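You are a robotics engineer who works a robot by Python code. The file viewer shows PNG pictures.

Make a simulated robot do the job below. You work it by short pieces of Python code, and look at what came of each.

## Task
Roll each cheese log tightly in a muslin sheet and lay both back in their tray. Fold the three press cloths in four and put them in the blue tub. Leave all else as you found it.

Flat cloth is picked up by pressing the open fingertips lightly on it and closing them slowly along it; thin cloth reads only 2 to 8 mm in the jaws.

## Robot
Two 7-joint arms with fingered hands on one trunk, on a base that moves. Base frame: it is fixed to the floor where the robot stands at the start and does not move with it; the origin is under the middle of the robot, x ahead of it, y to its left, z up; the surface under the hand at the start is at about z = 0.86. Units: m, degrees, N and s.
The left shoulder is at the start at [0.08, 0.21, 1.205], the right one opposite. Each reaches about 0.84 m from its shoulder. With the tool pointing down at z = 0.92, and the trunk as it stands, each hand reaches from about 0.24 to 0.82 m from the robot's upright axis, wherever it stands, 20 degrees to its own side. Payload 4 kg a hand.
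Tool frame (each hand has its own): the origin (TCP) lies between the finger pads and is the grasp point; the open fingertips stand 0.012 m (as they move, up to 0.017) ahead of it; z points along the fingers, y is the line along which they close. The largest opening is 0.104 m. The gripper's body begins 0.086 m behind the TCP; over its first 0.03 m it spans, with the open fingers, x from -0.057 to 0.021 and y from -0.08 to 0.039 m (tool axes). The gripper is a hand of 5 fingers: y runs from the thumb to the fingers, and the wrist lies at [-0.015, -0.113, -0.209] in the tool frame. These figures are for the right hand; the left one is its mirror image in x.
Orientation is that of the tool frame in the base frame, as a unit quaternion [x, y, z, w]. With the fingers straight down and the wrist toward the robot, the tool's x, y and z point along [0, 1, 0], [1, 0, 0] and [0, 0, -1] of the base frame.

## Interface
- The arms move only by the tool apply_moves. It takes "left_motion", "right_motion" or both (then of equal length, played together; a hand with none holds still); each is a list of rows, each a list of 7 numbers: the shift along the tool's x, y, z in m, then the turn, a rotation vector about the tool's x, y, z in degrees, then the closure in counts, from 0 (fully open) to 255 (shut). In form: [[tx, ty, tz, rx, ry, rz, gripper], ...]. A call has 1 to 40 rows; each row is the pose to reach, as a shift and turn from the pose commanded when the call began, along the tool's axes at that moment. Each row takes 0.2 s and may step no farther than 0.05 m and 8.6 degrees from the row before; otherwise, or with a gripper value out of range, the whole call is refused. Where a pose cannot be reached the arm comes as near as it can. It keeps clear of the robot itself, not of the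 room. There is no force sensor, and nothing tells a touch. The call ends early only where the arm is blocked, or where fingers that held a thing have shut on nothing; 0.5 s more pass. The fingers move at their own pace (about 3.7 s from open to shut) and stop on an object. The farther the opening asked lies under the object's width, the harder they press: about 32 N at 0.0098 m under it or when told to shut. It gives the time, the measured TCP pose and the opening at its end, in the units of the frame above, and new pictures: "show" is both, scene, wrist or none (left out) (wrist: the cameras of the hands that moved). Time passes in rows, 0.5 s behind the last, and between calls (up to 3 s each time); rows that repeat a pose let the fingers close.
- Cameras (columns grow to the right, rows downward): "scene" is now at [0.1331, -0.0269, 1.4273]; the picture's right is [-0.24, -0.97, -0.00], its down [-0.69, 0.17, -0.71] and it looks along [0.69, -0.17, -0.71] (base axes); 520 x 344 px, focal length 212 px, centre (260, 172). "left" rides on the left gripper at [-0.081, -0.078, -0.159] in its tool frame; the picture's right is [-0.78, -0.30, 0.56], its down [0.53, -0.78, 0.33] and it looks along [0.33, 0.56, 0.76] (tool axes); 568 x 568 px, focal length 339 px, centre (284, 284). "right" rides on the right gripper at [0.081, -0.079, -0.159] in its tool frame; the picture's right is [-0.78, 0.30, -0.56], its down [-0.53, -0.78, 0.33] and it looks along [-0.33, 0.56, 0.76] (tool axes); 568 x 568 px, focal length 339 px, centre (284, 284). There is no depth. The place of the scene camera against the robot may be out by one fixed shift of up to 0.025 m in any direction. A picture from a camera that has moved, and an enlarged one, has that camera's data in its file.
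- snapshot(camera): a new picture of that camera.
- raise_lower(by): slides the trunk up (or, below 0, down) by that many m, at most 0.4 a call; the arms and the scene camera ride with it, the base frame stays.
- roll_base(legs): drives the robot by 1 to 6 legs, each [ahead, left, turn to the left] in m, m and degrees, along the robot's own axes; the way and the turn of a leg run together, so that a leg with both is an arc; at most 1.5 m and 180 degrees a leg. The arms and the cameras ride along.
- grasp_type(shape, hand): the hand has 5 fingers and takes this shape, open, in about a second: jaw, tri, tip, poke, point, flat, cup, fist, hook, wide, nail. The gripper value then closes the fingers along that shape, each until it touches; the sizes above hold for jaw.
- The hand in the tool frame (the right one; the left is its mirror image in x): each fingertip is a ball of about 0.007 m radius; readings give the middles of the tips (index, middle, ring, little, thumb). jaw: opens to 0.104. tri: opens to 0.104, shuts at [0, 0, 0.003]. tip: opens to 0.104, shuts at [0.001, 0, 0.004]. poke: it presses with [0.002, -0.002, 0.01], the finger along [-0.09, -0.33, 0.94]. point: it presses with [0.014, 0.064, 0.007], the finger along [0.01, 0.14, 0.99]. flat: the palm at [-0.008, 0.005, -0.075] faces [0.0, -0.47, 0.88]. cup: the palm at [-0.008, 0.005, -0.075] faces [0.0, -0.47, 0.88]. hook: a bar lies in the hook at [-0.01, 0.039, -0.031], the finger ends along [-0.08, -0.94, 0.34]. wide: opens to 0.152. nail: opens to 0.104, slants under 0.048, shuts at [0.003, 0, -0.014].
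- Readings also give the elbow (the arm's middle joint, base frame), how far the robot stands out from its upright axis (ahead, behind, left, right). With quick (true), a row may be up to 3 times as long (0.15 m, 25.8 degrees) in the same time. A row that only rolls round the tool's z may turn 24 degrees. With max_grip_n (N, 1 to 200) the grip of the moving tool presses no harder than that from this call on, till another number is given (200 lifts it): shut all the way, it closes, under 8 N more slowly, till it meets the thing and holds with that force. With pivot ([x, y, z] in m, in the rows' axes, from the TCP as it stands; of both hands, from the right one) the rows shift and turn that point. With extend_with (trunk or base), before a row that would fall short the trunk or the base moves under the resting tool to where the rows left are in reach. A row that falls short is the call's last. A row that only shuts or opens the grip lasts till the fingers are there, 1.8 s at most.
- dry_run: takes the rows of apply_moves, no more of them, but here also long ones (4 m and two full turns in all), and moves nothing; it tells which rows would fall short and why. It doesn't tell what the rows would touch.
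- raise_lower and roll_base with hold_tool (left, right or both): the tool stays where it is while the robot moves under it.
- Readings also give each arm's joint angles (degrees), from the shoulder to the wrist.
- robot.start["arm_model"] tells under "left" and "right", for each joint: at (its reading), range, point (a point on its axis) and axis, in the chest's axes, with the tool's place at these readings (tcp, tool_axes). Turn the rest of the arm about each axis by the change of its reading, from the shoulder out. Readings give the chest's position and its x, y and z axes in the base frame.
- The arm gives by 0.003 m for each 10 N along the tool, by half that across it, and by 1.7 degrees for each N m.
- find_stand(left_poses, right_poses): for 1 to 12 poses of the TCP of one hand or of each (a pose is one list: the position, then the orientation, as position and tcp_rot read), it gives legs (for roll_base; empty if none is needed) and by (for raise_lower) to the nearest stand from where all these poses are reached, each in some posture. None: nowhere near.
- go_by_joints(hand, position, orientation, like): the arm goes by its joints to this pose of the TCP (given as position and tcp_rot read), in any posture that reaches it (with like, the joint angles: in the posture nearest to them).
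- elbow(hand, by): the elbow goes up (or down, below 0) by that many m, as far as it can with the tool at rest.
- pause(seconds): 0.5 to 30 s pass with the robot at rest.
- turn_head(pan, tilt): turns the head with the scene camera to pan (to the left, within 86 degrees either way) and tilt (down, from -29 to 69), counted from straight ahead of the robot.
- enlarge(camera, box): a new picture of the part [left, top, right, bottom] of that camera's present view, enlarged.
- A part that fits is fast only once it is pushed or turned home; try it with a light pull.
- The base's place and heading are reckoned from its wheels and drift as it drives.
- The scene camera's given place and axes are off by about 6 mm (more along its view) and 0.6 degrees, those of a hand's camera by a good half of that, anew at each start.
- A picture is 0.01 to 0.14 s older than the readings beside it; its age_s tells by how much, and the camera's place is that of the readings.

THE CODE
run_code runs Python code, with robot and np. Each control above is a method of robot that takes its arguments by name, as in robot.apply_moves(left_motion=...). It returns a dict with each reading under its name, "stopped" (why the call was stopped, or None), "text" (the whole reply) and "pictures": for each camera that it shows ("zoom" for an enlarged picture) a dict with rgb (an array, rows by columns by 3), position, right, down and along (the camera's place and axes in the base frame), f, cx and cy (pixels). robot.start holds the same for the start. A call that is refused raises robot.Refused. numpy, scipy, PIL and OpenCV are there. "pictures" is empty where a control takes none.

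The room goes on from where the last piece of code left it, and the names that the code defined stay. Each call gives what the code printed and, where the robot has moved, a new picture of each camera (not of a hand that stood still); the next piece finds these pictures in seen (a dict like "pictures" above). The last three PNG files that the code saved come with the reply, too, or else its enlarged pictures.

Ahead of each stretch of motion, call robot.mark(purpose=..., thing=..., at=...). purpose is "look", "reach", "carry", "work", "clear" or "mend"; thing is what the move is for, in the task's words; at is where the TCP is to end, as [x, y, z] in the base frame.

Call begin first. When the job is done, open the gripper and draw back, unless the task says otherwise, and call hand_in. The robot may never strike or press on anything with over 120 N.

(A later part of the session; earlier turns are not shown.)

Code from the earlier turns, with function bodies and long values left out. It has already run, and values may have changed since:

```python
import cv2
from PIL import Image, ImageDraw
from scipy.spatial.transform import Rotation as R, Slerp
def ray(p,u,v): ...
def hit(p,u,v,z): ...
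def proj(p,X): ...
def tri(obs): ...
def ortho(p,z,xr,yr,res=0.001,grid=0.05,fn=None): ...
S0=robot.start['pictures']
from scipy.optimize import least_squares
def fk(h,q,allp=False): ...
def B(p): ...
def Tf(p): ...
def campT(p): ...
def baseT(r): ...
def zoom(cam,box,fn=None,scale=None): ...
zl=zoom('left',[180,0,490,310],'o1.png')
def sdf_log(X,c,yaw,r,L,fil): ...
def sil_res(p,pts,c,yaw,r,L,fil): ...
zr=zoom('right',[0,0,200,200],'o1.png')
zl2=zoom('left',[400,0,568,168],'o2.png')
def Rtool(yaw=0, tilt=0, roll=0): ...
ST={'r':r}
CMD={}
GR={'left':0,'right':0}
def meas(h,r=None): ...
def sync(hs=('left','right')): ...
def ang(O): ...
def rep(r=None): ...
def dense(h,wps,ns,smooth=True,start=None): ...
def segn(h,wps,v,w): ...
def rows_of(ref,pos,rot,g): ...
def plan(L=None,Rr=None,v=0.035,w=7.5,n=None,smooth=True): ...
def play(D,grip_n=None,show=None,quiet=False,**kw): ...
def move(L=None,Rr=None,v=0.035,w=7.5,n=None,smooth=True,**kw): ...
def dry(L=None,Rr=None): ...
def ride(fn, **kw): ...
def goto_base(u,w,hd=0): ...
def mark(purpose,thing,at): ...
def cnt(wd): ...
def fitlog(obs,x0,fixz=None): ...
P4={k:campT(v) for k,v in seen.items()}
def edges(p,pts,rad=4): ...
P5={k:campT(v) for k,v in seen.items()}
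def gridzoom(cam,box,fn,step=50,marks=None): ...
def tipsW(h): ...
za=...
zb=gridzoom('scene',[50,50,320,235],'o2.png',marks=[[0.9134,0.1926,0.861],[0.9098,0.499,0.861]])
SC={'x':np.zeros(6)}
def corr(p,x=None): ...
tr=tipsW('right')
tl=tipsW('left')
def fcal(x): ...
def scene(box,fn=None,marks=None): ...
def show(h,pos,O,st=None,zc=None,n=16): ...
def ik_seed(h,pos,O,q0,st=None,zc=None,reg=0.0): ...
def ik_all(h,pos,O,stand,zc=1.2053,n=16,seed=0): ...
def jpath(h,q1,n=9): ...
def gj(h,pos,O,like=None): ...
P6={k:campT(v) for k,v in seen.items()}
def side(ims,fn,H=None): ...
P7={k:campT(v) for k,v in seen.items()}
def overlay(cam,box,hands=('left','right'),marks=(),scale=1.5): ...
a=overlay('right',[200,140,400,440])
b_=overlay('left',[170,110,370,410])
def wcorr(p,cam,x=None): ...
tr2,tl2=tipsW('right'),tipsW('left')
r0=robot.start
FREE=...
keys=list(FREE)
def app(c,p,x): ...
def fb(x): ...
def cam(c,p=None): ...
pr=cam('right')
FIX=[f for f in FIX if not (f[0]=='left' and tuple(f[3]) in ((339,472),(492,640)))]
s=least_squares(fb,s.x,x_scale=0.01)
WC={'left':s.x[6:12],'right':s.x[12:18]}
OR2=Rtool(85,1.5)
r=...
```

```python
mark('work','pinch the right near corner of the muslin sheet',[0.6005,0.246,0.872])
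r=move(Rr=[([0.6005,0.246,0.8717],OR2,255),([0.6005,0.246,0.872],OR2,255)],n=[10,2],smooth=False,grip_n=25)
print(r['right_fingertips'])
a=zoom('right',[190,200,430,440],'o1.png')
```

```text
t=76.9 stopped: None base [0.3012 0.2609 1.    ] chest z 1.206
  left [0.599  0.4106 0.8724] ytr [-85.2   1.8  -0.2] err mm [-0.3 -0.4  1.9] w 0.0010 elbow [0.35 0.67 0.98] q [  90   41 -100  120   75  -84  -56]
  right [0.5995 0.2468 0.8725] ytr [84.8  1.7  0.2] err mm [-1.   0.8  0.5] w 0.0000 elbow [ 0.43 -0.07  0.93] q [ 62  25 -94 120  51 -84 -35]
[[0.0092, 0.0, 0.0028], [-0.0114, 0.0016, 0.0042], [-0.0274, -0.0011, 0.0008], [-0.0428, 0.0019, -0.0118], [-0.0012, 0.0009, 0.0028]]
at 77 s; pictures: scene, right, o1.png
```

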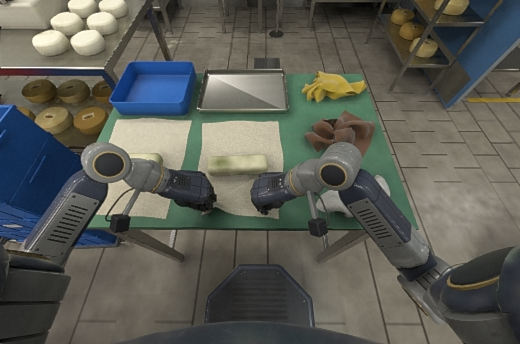

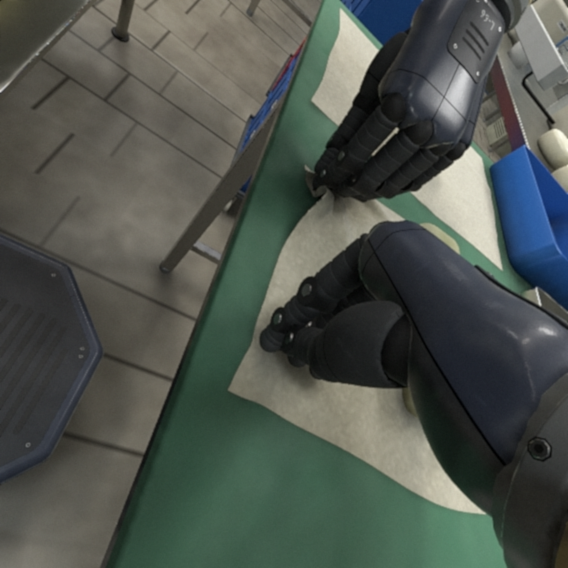

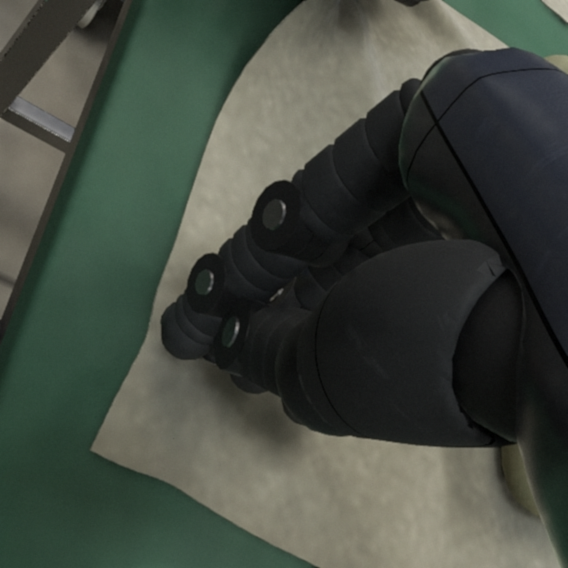

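```python
OR2=Rtool(85,0.8)
pr=cam('right'); print('corner before',hit(pr,228,390,0.861))
mark('mend','pinch the right near corner of the muslin sheet with a wider hand',[0.606,0.272,0.871])
r=move(Rr=[([0.601,0.248,0.882],OR2,235),([0.606,0.271,0.882],OR2,80),([0.606,0.271,0.8705],OR2,80)],n=[2,11,4],smooth=False)
print(r['right_fingertips'])
r=move(Rr=[([0.606,0.271,0.8705],OR2,140)],n=[8],smooth=False)
print(r['right_fingertips'])
```

```text
corner before [0.5789 0.2162 0.861 ]
t=80.8 stopped: None base [0.3012 0.2609 0.9   ] chest z 1.206
  left [0.5989 0.4107 0.8725] ytr [-85.2   1.8  -0.2] err mm [-0.4 -0.3  2. ] w 0.0010 elbow [0.35 0.67 0.98] q [  90   41 -100  120   75  -84  -56]
  right [0.6049 0.272  0.8722] ytr [84.7  0.7  0.1] err mm [-1.1  1.   1.7] w 0.0719 elbow [ 0.45 -0.06  0.94] q [ 49  26 -87 117  48 -83 -29]
[[0.0061, 0.0417, 0.0036], [-0.0105, 0.0421, 0.0039], [-0.0271, 0.0427, 0.0002], [-0.042, 0.0416, -0.0132], [-0.0001, -0.0438, 0.0035]]
STOPPED stopped in row 3 (right hand): the held thing left the tool; the commanded pose is now the measured one
t=83.4 stopped: stopped in row 3 (right hand): the held thing left the tool; the commanded pose is now the measured one base [0.3012 0.2609 1.    ] chest z 1.206
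  left [0.5989 0.4107 0.8726] ytr [-85.2   1.9  -0.3] err mm [-0.4 -0.3  2.1] w 0.0010 elbow [0.35 0.67 0.98] q [  90   41 -100  120   75  -84  -56]
  right [0.6047 0.2722 0.872 ] ytr [84.7  0.5  0.2] err mm [-1.3  1.2  1.5] w 0.0656 elbow [ 0.45 -0.06  0.94] q [ 49  26 -87 117  48 -83 -29]
time_s: 83.4
left_position: [0.7132, -0.1368, 0.8726]
left_tcp_rot: [0.938, -0.346, -0.008, 0.015]
left_width: 0.001
left_shape: jaw
left_fingertips: [[0.0001, 0.014, 0.0053], [0.0103, 0.0027, 0.0009], [0.0275, 0.0029, 0.0005], [0.0428, 0.0047, -0.0116], [-0.0028, 0.0055, -0.0023]]
left_joint angles: [89.8, 41.2, -100.0, 119.7, 75.1, -84.3, -55.6]
left_elbow: [0.726, 0.22, 0.982]
right_position: [0.6188, -0.2384, 0.872]
right_tcp_rot: [0.427, 0.904, 0.005, 0.0]
right_width: 0.0656
right_shape: jaw
right_fingertips: [[0.0056, 0.0383, 0.0041], [-0.0107, 0.0383, 0.0042], [-0.0268, 0.0389, 0.0], [
Traceback (most recent call last):
  File "code37", line 7, in <module>
    r=move(Rr=[([0.606,0.271,0.8705],OR2,140)],n=[8],smooth=False)
  File "code10", line 65, in move
    return play(plan(L,Rr,v,w,n,smooth),**kw)
  File "code10", line 60, in play
    print('STOPPED',r['stopped']); rep(); print(r['text'][:600]); sync(list(D)); raise RuntimeError('stopped')
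                                                                                 ^^^^^^^^^^^^^^^^^^^^^^^^^^^^^
RuntimeError: stopped
at 83 s; pictures: scene, right
```

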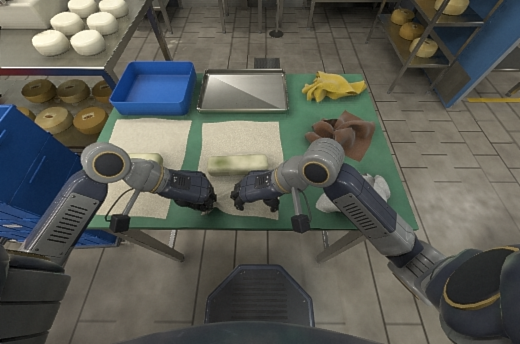

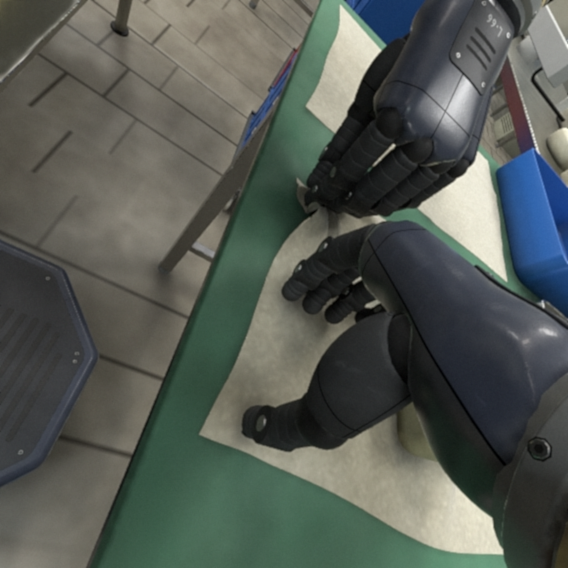

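```python
import re
def play(D,grip_n=None,show=None,quiet=False,resume=False,**kw):
    N=len(next(iter(D.values()))[0]); k=0; nc=int(np.ceil(N/40)); step=int(np.ceil(N/nc)); tries=0
    while k<N:
        e=min(N,k+step); a=dict(kw)
        for h,(pos,rot,g) in D.items(): a[h+'_motion']=rows_of(CMD[h],pos[k:e],rot[k:e],g[k:e])
        if grip_n is not None: a['max_grip_n']=grip_n
        if show: a['show']=show
        r=robot.apply_moves(**a); ST['r']=r
        if r['stopped']:
            m=re.search(r'row (\d+)',r['stopped']); e=min(e,k+int(m.group(1))) if m else e
        for h,(pos,rot,g) in D.items():
            CMD[h]=(pos[e-1],rot[e-1]); GR[h]=int(round(g[e-1]))
        if r['stopped']:
            print('STOPPED',r['stopped']); rep(); sync(list(D)); tries+=1
            if not (resume and 'left the tool' in r['stopped'] and tries<4): raise RuntimeError('stopped')
        k=e
    if not quiet: rep()
    return r
pr=cam('right'); print('corner now',hit(pr,199,434,0.861))
GR['right']=100
mark('work','pinch the right near corner of the muslin sheet',[0.606,0.272,0.871])
r=move(Rr=[([0.6055,0.2715,0.8705],OR2,100),([0.6055,0.2715,0.8705],OR2,165)],n=[1,8],smooth=False,resume=True)
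print(r['right_fingertips'])
```

```text
corner now [0.5768 0.2175 0.861 ]
t=88.7 stopped: None base [0.3012 0.2609 1.    ] chest z 1.206
  left [0.5988 0.411  0.8726] ytr [-85.2   1.9  -0.3] err mm [-0.5 -0.   2.1] w 0.0010 elbow [0.35 0.67 0.98] q [  90   41 -100  120   75  -84  -56]
  right [0.6052 0.2714 0.8723] ytr [85.1  0.6 -0.1] err mm [-0.3 -0.1  1.8] w 0.0391 elbow [ 0.45 -0.06  0.94] q [ 49  26 -87 117  48 -83 -30]
[[0.0058, 0.027, 0.0044], [-0.0102, 0.025, 0.0035], [-0.0275, 0.0257, -0.0002], [-0.0421, 0.0268, -0.0116], [0.0001, -0.0287, 0.0032]]
at 89 s; pictures: scene, right
```

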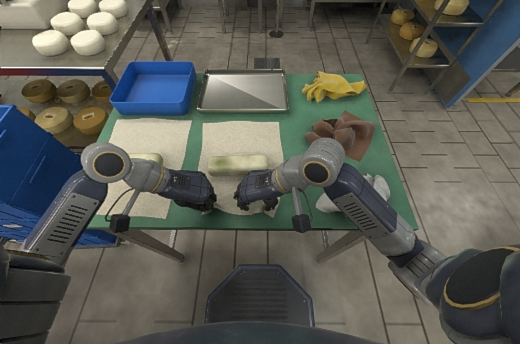

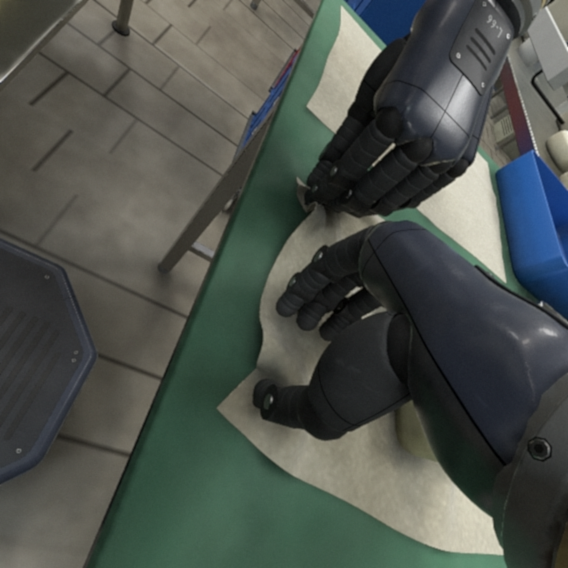

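```python
r=move(Rr=[([0.6055,0.2715,0.8707],OR2,255),([0.6055,0.2715,0.871],OR2,255)],n=[10,2],smooth=False,resume=True)
print(r['right_fingertips'])
a=zoom('right',[190,180,430,440]); b_=zoom('left',[170,110,400,440]); side([a['rgb'],b_['rgb']],'o1.png')
```

```text
t=93.2 stopped: None base [0.3012 0.2609 0.9   ] chest z 1.206
  left [0.5988 0.4107 0.8726] ytr [-85.2   1.9  -0.3] err mm [-0.5 -0.3  2.1] w 0.0010 elbow [0.35 0.67 0.98] q [  90   41 -100  120   75  -84  -56]
  right [0.6056 0.271  0.8717] ytr [85.1  0.8 -0.1] err mm [ 0.1 -0.5  0.7] w 0.0060 elbow [ 0.45 -0.06  0.94] q [ 50  26 -87 117  48 -83 -30]
[[0.0049, 0.0124, 0.0044], [-0.0113, 0.0086, 0.0023], [-0.0273, 0.0068, 0.0011], [-0.0428, 0.009, -0.0124], [0.0012, -0.0014, -0.0003]]
at 93 s; pictures: scene, right, o1.png
```

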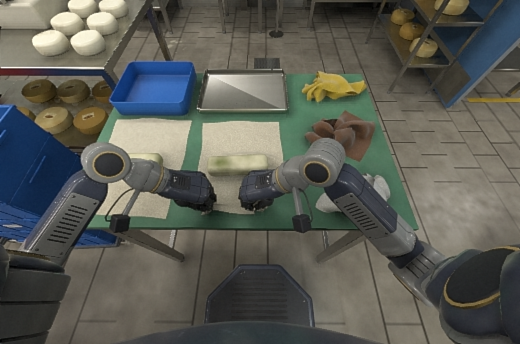

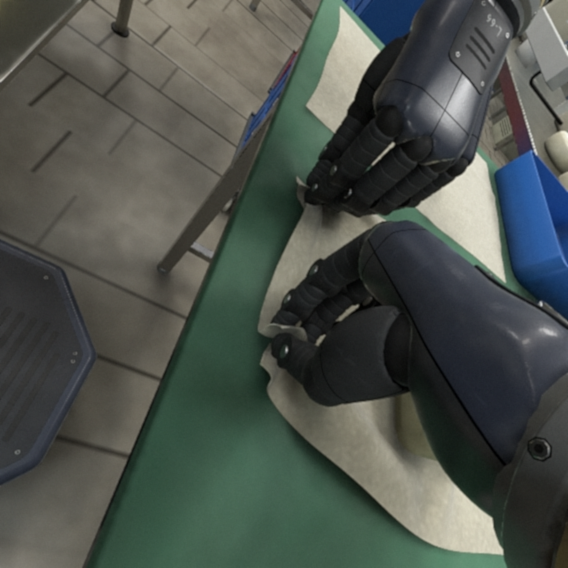

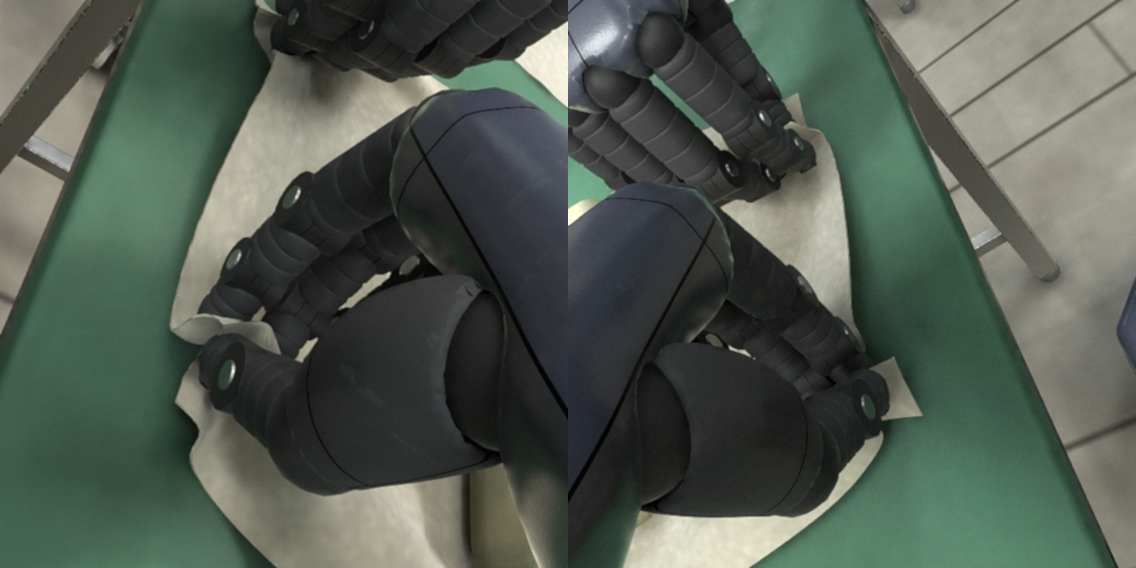

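```python
def pit(O,a): return R.from_euler('y',a,degrees=True).as_matrix()@O
arc=[(0.606,0.890,0),(0.640,0.940,3),(0.698,0.968,10),(0.747,0.952,18),(0.770,0.918,25)]
mark('work','draw the muslin flap over the cheese log',[0.77,0.411,0.918])
L=[([u-0.004,0.411,z],pit(Rtool(-85,1),a),255) for u,z,a in arc]
Rr=[([u+0.002,0.2715,z],pit(Rtool(85,1),a),255) for u,z,a in arc]
r=move(L=L,Rr=Rr,n=[3,4,4,4,4])
z1=scene([170,110,320,215],'o1.png')
```

```text
t=97.5 stopped: None base [0.3012 0.2609 1.    ] chest z 1.206
  left [0.7661 0.4105 0.9191] ytr [-84.9  -1.2 -24.9] err mm [ 0.1 -0.5  1.1] w 0.0009 elbow [0.58 0.64 1.07] q [ 35  64 -68  63 100 -98 -52]
  right [0.772  0.2715 0.9182] ytr [84.4 -1.4 24.7] err mm [-0.   0.   0.2] w 0.0041 elbow [ 0.62 -0.02  1.04] q [ 13  58 -54  61  86 -92 -38]
at 98 s; pictures: scene, right, left, o1.png
```

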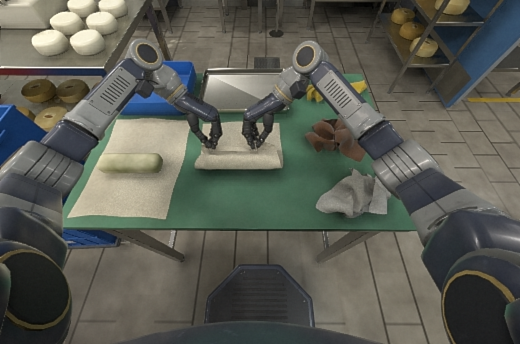

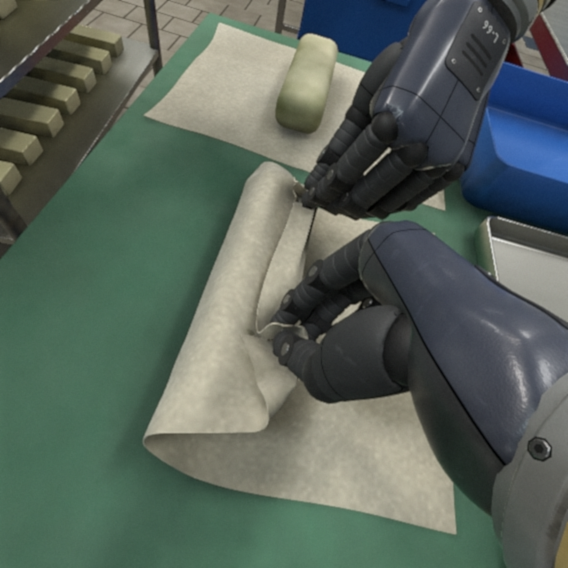

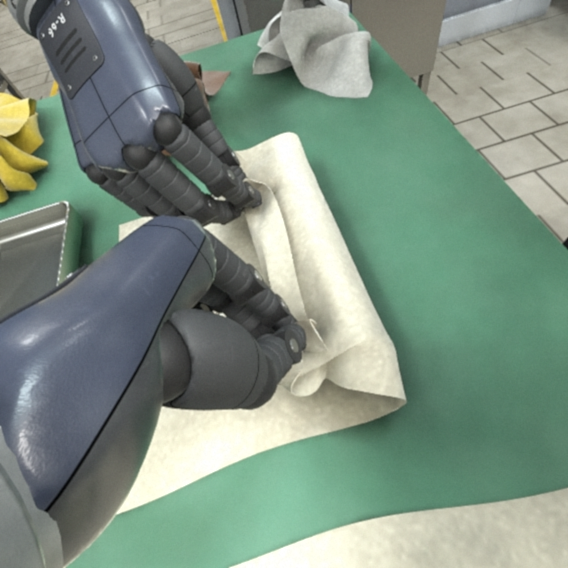

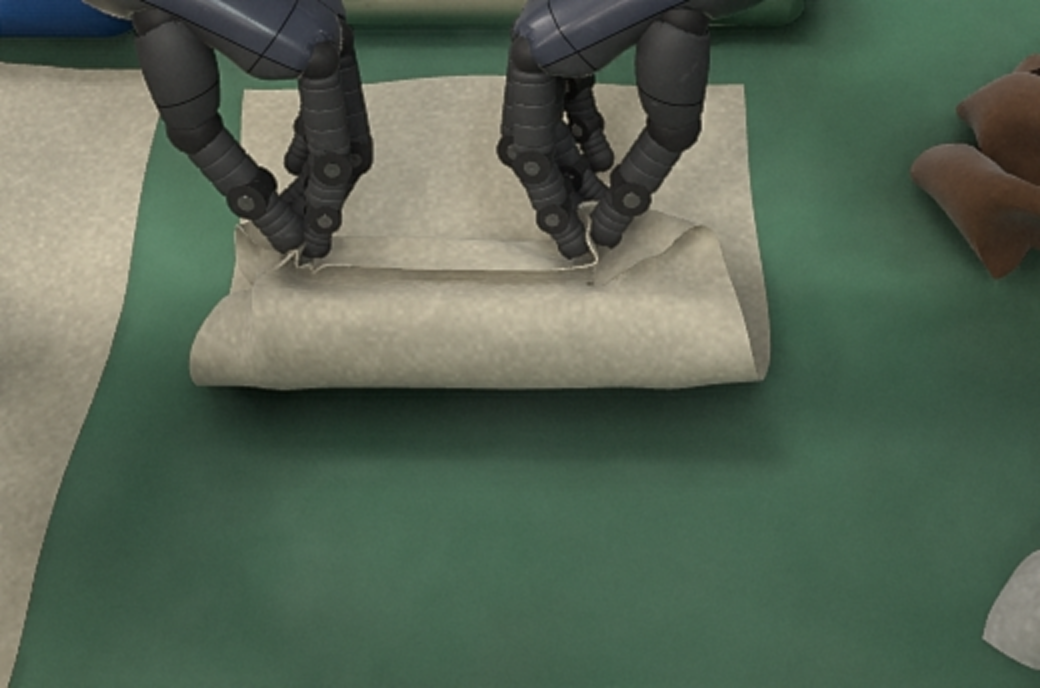

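```python
OL,OR=pit(Rtool(-85,1),25),pit(Rtool(85,1),25)
mark('clear','the muslin flap',[0.80,0.44,0.97])
r=move(L=[([0.767,0.411,0.910],OL,255),([0.769,0.413,0.909],OL,165),([0.795,0.418,0.912],OL,150),([0.80,0.44,0.965],pit(Rtool(-85,1),15),120)],
       Rr=[([0.773,0.2715,0.910],OR,255),([0.775,0.268,0.909],OR,165),([0.80,0.262,0.912],OR,150),([0.805,0.225,0.965],pit(Rtool(85,1),15),120)],n=[2,7,3,4])
z1=scene([170,110,320,215],'o1.png')
```

```text
t=103.4 stopped: None base [0.3012 0.2609 1.    ] chest z 1.205
  left [0.7999 0.4389 0.9663] ytr [-85.1  -0.3 -15.4] err mm [-0.1 -1.1  1.3] w 0.0541 elbow [0.58 0.66 1.09] q [ 38  70 -64  63 100 -98 -56]
  right [0.8044 0.225  0.9655] ytr [84.7 -0.3 15.1] err mm [-0.6  0.   0.5] w 0.0537 elbow [ 0.63 -0.05  1.06] q [ 20  63 -52  66  85 -94 -42]
at 103 s; pictures: scene, right, left, o1.png
```

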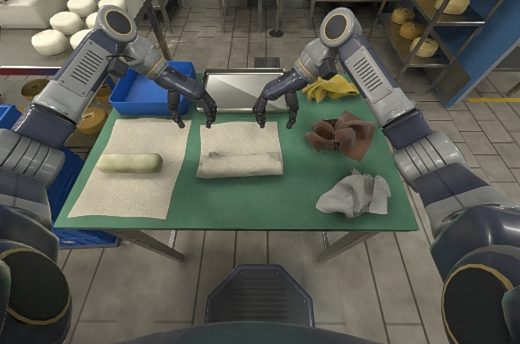

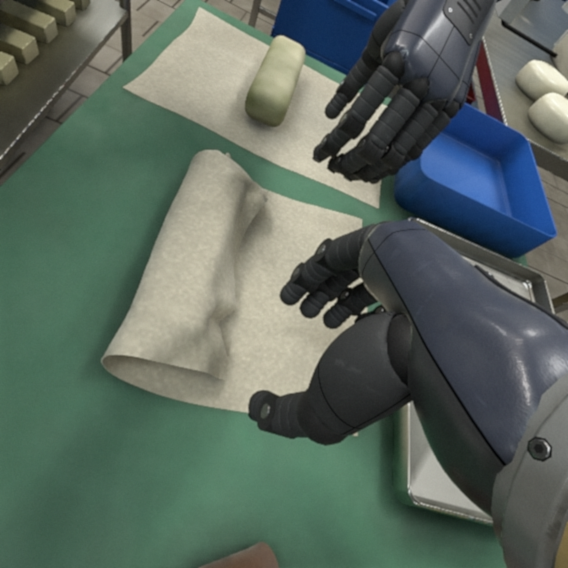

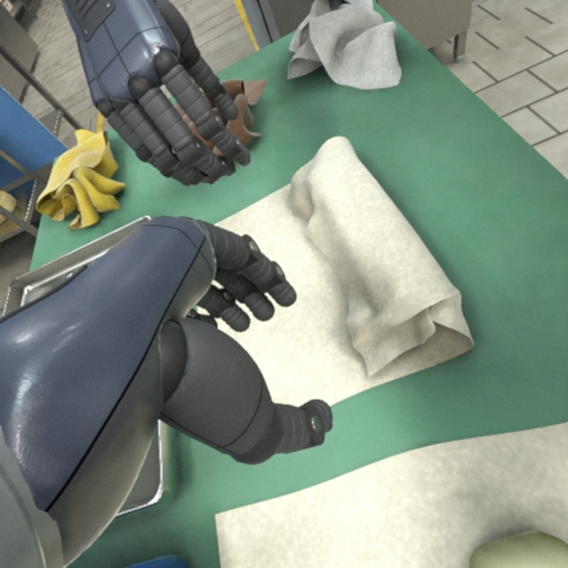

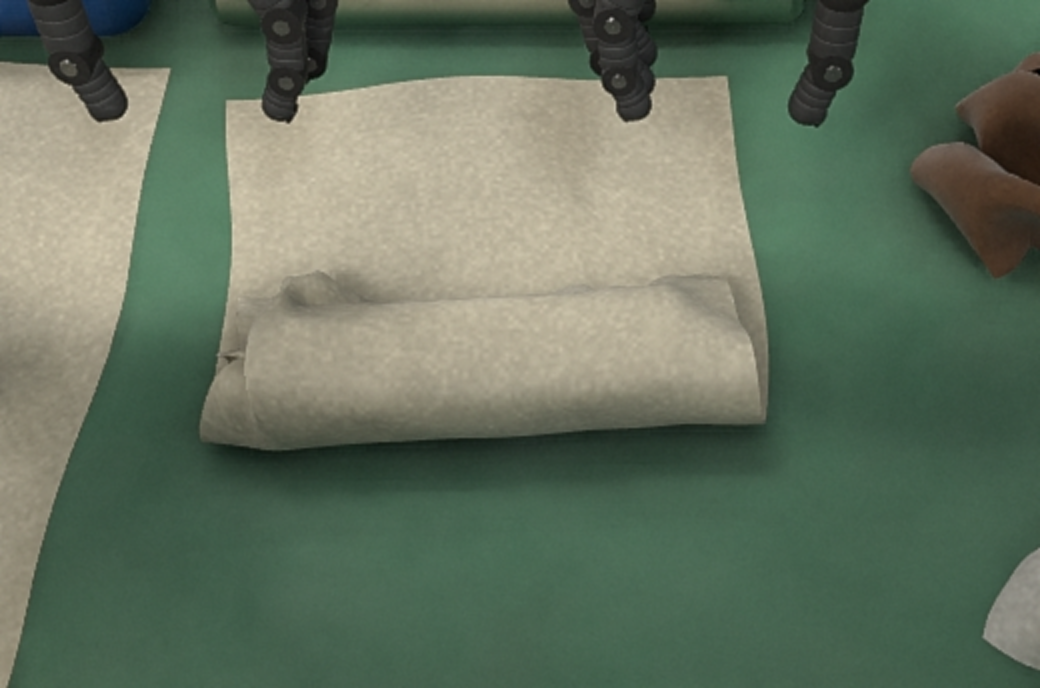

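```python
def wz(c,box,scale=1.0,gamma=1.0,marks=()):
    p=wcorr(zoom(c,box),c); im=cv2.resize(p['rgb'],None,fx=scale,fy=scale,interpolation=cv2.INTER_CUBIC); q=dict(p)
    for k in ('f','cx','cy'): q[k]=p[k]*scale
    im=np.clip(255*(im/255.)**gamma,0,255).astype(np.uint8)
    for X in marks:
        uv=proj(q,X); cv2.drawMarker(im,(int(uv[0]),int(uv[1])),(255,0,0),cv2.MARKER_CROSS,9,1)
    q['rgb']=im; return q
a=wz('right',[70,140,330,400],gamma=1.0); b_=wz('left',[250,125,510,385],gamma=1.8)
side([a['rgb'],b_['rgb']],'o1.png')
for uv in [(280,449),(480,438),(680,427)]:
    o,d=ray(z1,*uv); n=np.cross(d,[0,1,0]); n/=np.linalg.norm(n); n*=np.sign(n[0])
    uc=o[0]+(0.029-(0.890-o[2])*n[2])/n[0]; print('near tangent -> centre u',uc,'w',hit(z1,*uv,0.885)[1])
for uv in [(400,304),(560,293)]:
    o,d=ray(z1,*uv); n=np.cross(d,[0,1,0]); n/=np.linalg.norm(n); n*=np.sign(n[0])
    uc=o[0]+(-0.029-(0.890-o[2])*n[2])/n[0]; print('far tangent -> centre u',uc)
print([hit(z1,*uv,0.861) for uv in [(226,100),(727,76),(480,76),(767,422),(200,440)]], hit(z1,246,370,0.917))
```

```text
near tangent -> centre u 0.711460518993382 w 0.40467017011218714
near tangent -> centre u 0.7180321355570098 w 0.32240201794895845
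near tangent -> centre u 0.724670121625642 w 0.23934358002475634
far tangent -> centre u 0.715778425500139
far tangent -> centre u 0.722442128074348
[array([0.8923, 0.4656, 0.861 ]), array([0.9125, 0.2128, 0.861 ]), array([0.9105, 0.3387, 0.861 ]), array([0.7107, 0.2002, 0.861 ]), array([0.6979, 0.4467, 0.861 ])] [0.6999 0.4141 0.917 ]
at 103 s; pictures: o1.png
```

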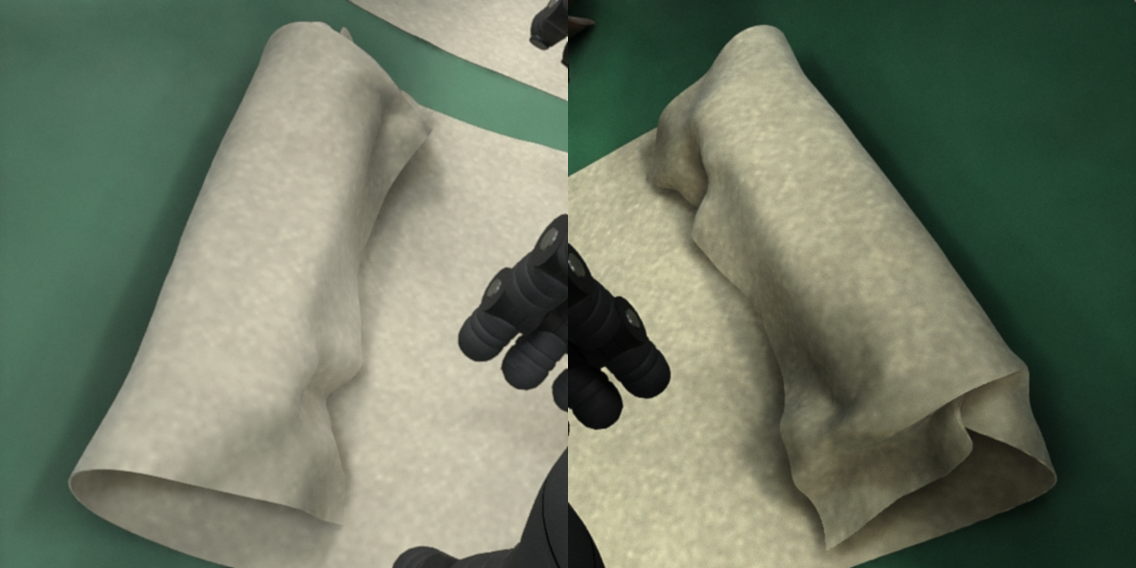

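```python
def shape(h,s):
    r=robot.grasp_type(shape=s,hand=h); ST['r']=r; GR[h]=0; print(r[h+'_fingertips'],r[h+'_width'],r['stopped']); return r
mark('reach','the covered cheese log, to roll it',[0.64,0.335,0.93])
r=move(L=[([0.79,0.52,0.985],pit(Rtool(-85,1),10),120),([0.77,0.57,0.98],Rtool(-85,0),100)],Rr=[([0.73,0.27,0.99],Rtool(45,14),60),([0.65,0.33,0.955],Rtool(4.6,28),0)],n=[6,6])
r=shape('right','flat')
a=wz('left',[150,0,568,418]); b_=wz('right',[0,0,568,568]); side([a['rgb'],b_['rgb']],'o1.png')
p,O=meas('right'); print([X for X in tipsW('right')], 'palm',p+O@np.array([-0.008,0.005,-0.075]))
```

```text
t=106.5 stopped: None base [0.3012 0.2609 0.9   ] chest z 1.205
  left [0.7705 0.5688 0.9806] ytr [-85.2   0.5  -0.2] err mm [ 0.5 -1.2  0.6] w 0.0614 elbow [0.49 0.72 1.08] q [  60   68  -62   75   97 -100  -72]
  right [0.6501 0.3295 0.9551] ytr [ 4.5 28.1 -0. ] err mm [ 0.1 -0.5  0.1] w 0.0976 elbow [0.5  0.05 0.93] q [  -7   23  -79  116  -44 -105   65]
[[0.0121, 0.0919, -0.0193], [-0.0108, 0.1016, -0.0149], [-0.0321, 0.0919, -0.0185], [-0.0537, 0.0734, -0.0321], [0.0485, 0.0508, -0.044]] 0.0 None
[array([0.7211, 0.3488, 1.0148]), array([0.7335, 0.3269, 1.0155]), array([0.725 , 0.3048, 1.0142]), array([0.7041, 0.2814, 1.0176]), array([0.6704, 0.3813, 1.0173])] palm [0.6201 0.3206 1.0233]
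at 107 s; pictures: scene, right, left, o1.png
```

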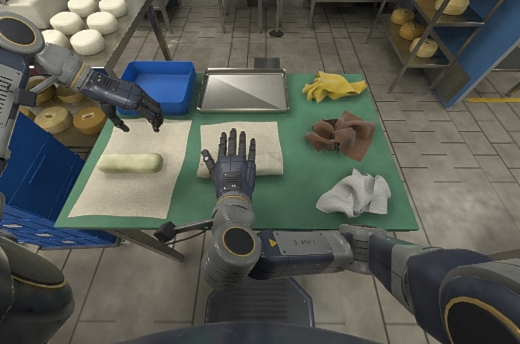

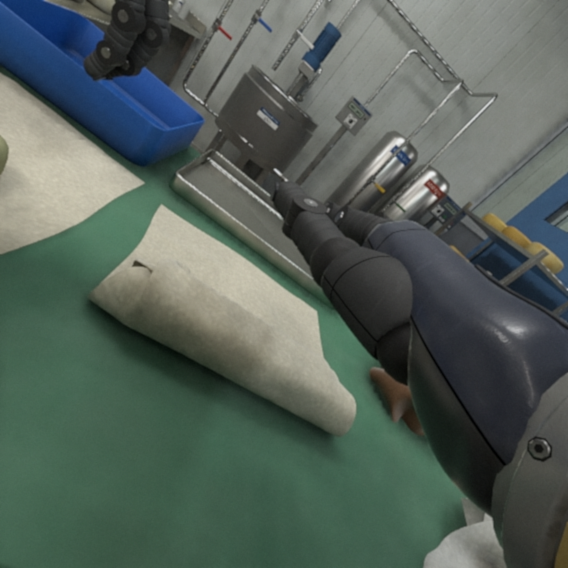

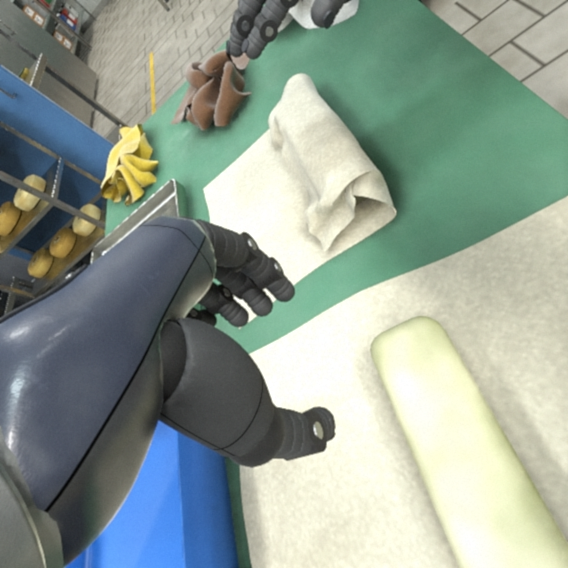

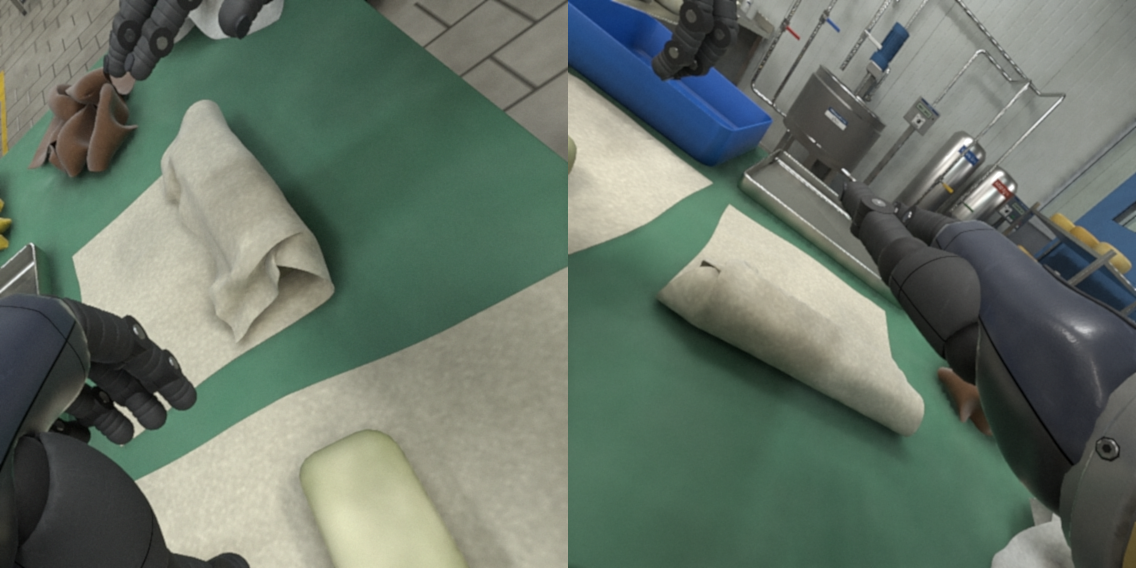

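```python
TIPF=np.array([-0.010,0.0919,-0.0189])  # middle between index and ring tip centres (right hand)
def flatpose(h,uw,ztop,yaw,tilt,back=0.0):
    O=Rtool(yaw,tilt); t=TIPF*([1,1,1] if h=='right' else [-1,1,1]); d=np.array([np.cos(np.radians(yaw)),np.sin(np.radians(yaw)),0])
    return np.array([uw[0],uw[1],ztop+0.007])+d*back-O@t, O
for back in (0.012,0.18):
    p,O=flatpose('right',(0.7185,0.325),0.917,4.6,35,back); print(p); show('right',p,O)
p,O=flatpose('right',(0.80,0.33),0.917,4.6,35,0.18); show('right',p,O)
```

```text
[0.6654 0.3308 0.8558]
right [0.6654 0.3308 0.8558] 16
    [  28.   14. -112.  100.  -59.  -84.   83.] [0.44 0.   0.92]
    [  61.    5. -137.  100.  -66.  -76.   78.] [0.39 0.01 0.91]
    [ 18. -23. -70. 100. -86. -49.  71.] [0.26 0.07 0.93]
    [ 50. -66. -52. 100. -16.  13. -35.] [0.19 0.25 1.09]
[0.8329 0.3442 0.8558]
right [0.8329 0.3442 0.8558] 16
    [   5.   51. -100.   82.  -23.  -78.  100.] [0.61 0.02 1.02]
    [ -0.  25. -65.  82. -46. -63.  78.] [0.5  0.04 0.93]
    [ -9.  20. -50.  81. -50. -58.  73.] [0.47 0.05 0.92]
    [ 81. -37. -95.  82. -80. -20.  45.] [0.33 0.23 0.97]
right [0.9144 0.3492 0.8558] 16
    [  1.  53. -90.  66. -21. -63.  97.] [0.62 0.03 1.03]
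    [ -6.  36. -57.  66. -40. -54.  79.] [0.55 0.06 0.96]
    [-11.  32. -47.  66. -44. -51.  75.] [0.53 0.07 0.95]
    [-22.  28. -26.  66. -51. -46.  69.] [0.5  0.1  0.93]
at 107 s; pictures: none, as the robot has not moved
```

```python
p,O=flatpose('right',(0.7185,0.327),0.917+0.012,4.6,34,0.012)
mark('reach','the covered cheese log, to roll it',p)
r=move(Rr=[(p,O,0)],n=[6])
r=robot.elbow(hand='right',by=0.09); ST['r']=r; rep()
a=wz('left',[200,0,480,280],scale=1.5,marks=tipsW('right')); Image.fromarray(a['rgb']).save('o1.png')
```

```text
t=109.2 stopped: None base [0.3012 0.2609 0.9   ] chest z 1.206
  left [0.7703 0.5692 0.9806] ytr [-85.2   0.5  -0.2] err mm [ 0.3 -0.8  0.6] w 0.0614 elbow [0.49 0.72 1.08] q [  60   68  -62   75   97 -100  -72]
  right [0.6646 0.3327 0.8685] ytr [ 4.6 34.1 -0.2] err mm [ 0.4  0.  -0.4] w 0.0000 elbow [0.45 0.01 0.92] q [  22   14 -106  102  -57  -86   80]
t=110.8 stopped: None base [0.3012 0.2609 1.    ] chest z 1.206
  left [0.7705 0.5692 0.9806] ytr [-85.2   0.5  -0.2] err mm [ 0.5 -0.8  0.6] w 0.0614 elbow [0.49 0.72 1.08] q [  60   68  -62   75   97 -100  -72]
  right [0.6644 0.3327 0.8687] ytr [ 4.6 34.1 -0.2] err mm [ 0.1  0.  -0.2] w 0.0000 elbow [0.6  0.04 1.  ] q [  -1   45 -113  103  -26 -109  104]
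at 111 s; pictures: scene, right, o1.png
```

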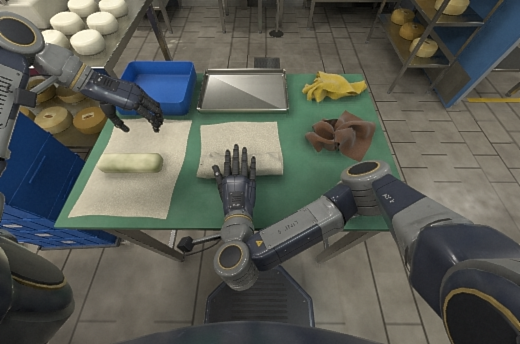

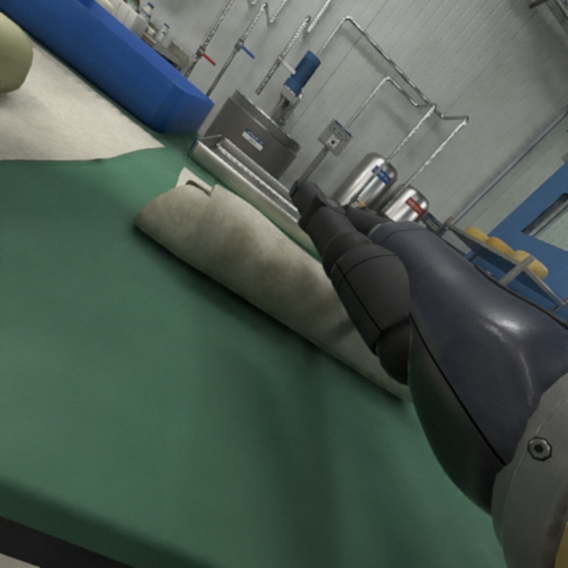

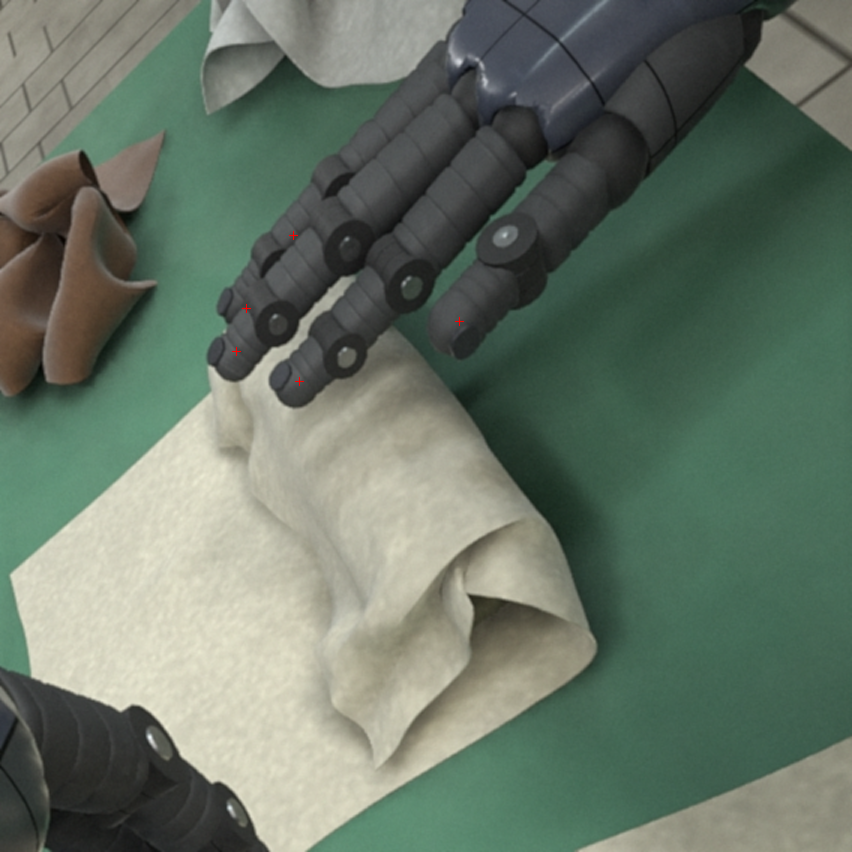

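```python
pr=cam('right'); T=tipsW('right'); print(np.array(T), pr['position'])
z2=scene([190,130,280,240],'o2.png',marks=T)
ar=wz('right',[260,150,500,450],gamma=0.6); Image.fromarray(ar['rgb']).save('o1.png')
for uv in [(300,227),(322,264),(350,320),(378,356),(395,380),(410,387),(420,440),(445,487)]:
    o,d=ray(pr,*uv); print(uv,[np.round(o+d*(w-o[1])/d[1],3)[[0,2]] for w in (0.383,0.37,0.355,0.34)])
```

```text
[[0.7282 0.3496 0.9377]
 [0.7413 0.328  0.9454]
 [0.7338 0.3068 0.9423]
 [0.7109 0.2817 0.937 ]
 [0.6809 0.3751 0.9391]] [0.5022 0.4042 0.9544]
(300, 227) [array([0.605, 0.937]), array([0.668, 0.926]), array([0.741, 0.914]), array([0.814, 0.901])]
(322, 264) [array([0.565, 0.941]), array([0.604, 0.932]), array([0.648, 0.923]), array([0.693, 0.913])]
(350, 320) [array([0.541, 0.942]), array([0.565, 0.935]), array([0.592, 0.927]), array([0.62 , 0.918])]
(378, 356) [array([0.531, 0.944]), array([0.549, 0.938]), array([0.57 , 0.931]), array([0.591, 0.923])]
(395, 380) [array([0.527, 0.945]), array([0.542, 0.939]), array([0.56 , 0.932]), array([0.577, 0.925])]
(410, 387) [array([0.525, 0.946]), array([0.539, 0.94 ]), array([0.556, 0.934]), array([0.572, 0.928])]
(420, 440) [array([0.52 , 0.945]), array([0.532, 0.939]), array([0.545, 0.932]), array([0.558, 0.925])]
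(445, 487) [array([0.517, 0.945]), array([0.526, 0.939]), array([0.536, 0.932]), array([0.546, 0.926])]
at 111 s; pictures: o2.png, o1.png
```

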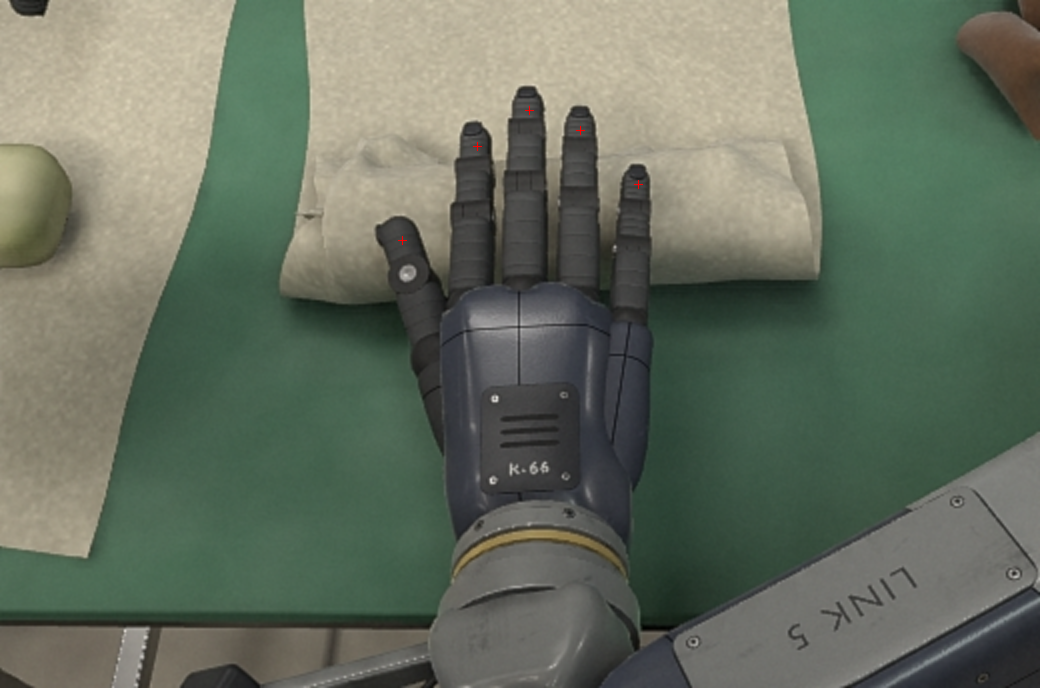

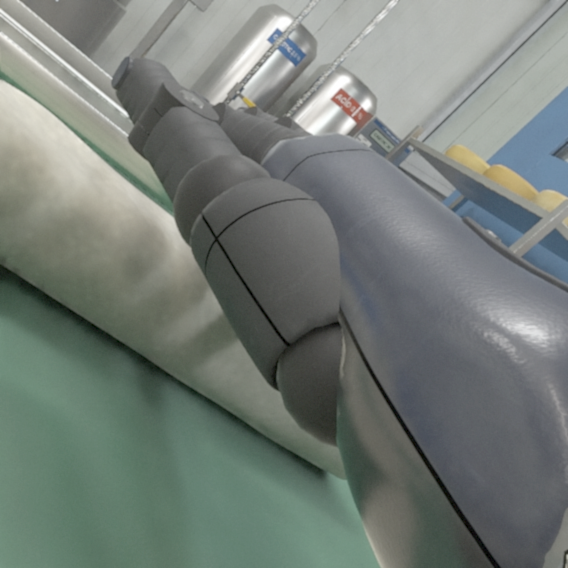

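```python
p,O=meas('right'); print(ST['r']['right_fingertips'])
IDX=np.array(ST['r']['right_fingertips'][0])
def flatpose(h,uw,ztop,yaw,tilt,back=0.0):
    O=Rtool(yaw,tilt); t=np.array([-0.012,IDX[1],IDX[2]])*([1,1,1] if h=='right' else [-1,1,1]); d=np.array([np.cos(np.radians(yaw)),np.sin(np.radians(yaw)),0])
    return np.array([uw[0],uw[1],ztop+0.007])+d*back-O@t, O
C0=(0.7185,0.328)
p0,O=flatpose('right',C0,0.9135,4.6,31,0.008)
mark('work','roll the cheese log in the muslin sheet',flatpose('right',C0,0.9135,4.6,31,0.24)[0])
r=move(Rr=[(p0+[0,0,0.005],O,0),(p0,O,0)],n=[2,2])
print(np.array(tipsW('right')))
```

```text
[[0.0116, 0.0925, -0.0208], [-0.0111, 0.1062, -0.0207], [-0.0316, 0.0968, -0.0233], [-0.0547, 0.0732, -0.0327], [0.0407, 0.056, -0.0473]]
t=112.4 stopped: None base [0.3012 0.2609 1.    ] chest z 1.206
  left [0.7705 0.5692 0.9806] ytr [-85.2   0.5  -0.2] err mm [ 0.5 -0.8  0.6] w 0.0614 elbow [0.49 0.72 1.08] q [  60   68  -62   75   97 -100  -72]
  right [0.6568 0.3353 0.855 ] ytr [ 4.6 31.2 -0.2] err mm [-0.4  0.2 -0. ] w 0.0000 elbow [0.6  0.04 0.99] q [  -1   44 -112  102  -25 -108  104]
[[0.7239 0.3525 0.9207]
 [0.7375 0.3309 0.9278]
 [0.7298 0.3097 0.9252]
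 [0.7067 0.2846 0.921 ]
 [0.6768 0.3779 0.9244]]
at 112 s; pictures: scene, right
```

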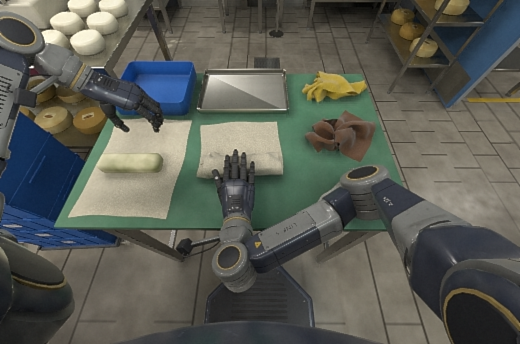

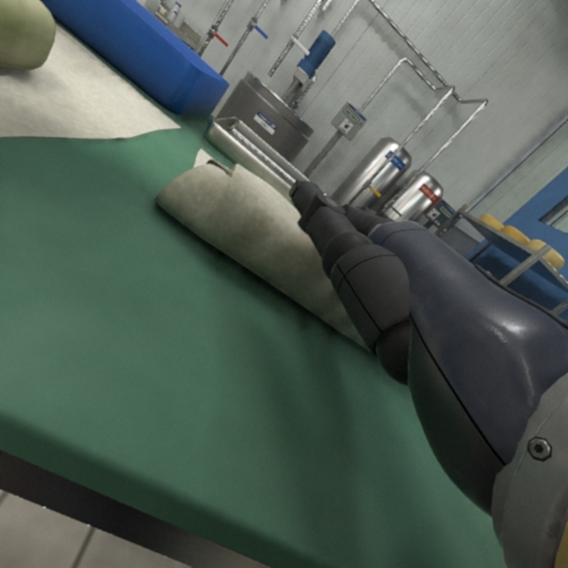

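```python
def fp(s,z,tilt=31): 
    p,O=flatpose('right',C0,z,4.6,tilt,s); return (p,O,0)
r=move(Rr=[fp(0.009,0.911),fp(0.07,0.9115)],n=[2,9],smooth=False)
print(r['right_fingertips'])
a=wz('left',[190,0,470,280],scale=1.2); z2=scene([180,100,300,210]); side([a['rgb'],z2['rgb']],'o1.png',H=600)
```

```text
t=114.9 stopped: None base [0.3012 0.2609 1.    ] chest z 1.206
  left [0.7706 0.5692 0.9804] ytr [-85.2   0.5  -0.2] err mm [ 0.6 -0.8  0.4] w 0.0614 elbow [0.49 0.72 1.08] q [  60   68  -62   75   97 -100  -72]
  right [0.719  0.3396 0.8537] ytr [ 4.5 31.2 -0.1] err mm [ 0.  -0.5  0.7] w 0.0000 elbow [0.61 0.03 1.01] q [   2   49 -110   97  -20  -97  104]
[[0.0116, 0.0925, -0.0208], [-0.0111, 0.1062, -0.0207], [-0.0316, 0.0968, -0.0233], [-0.0547, 0.0732, -0.0327], [0.0407, 0.056, -0.0473]]
at 115 s; pictures: scene, right, o1.png
```

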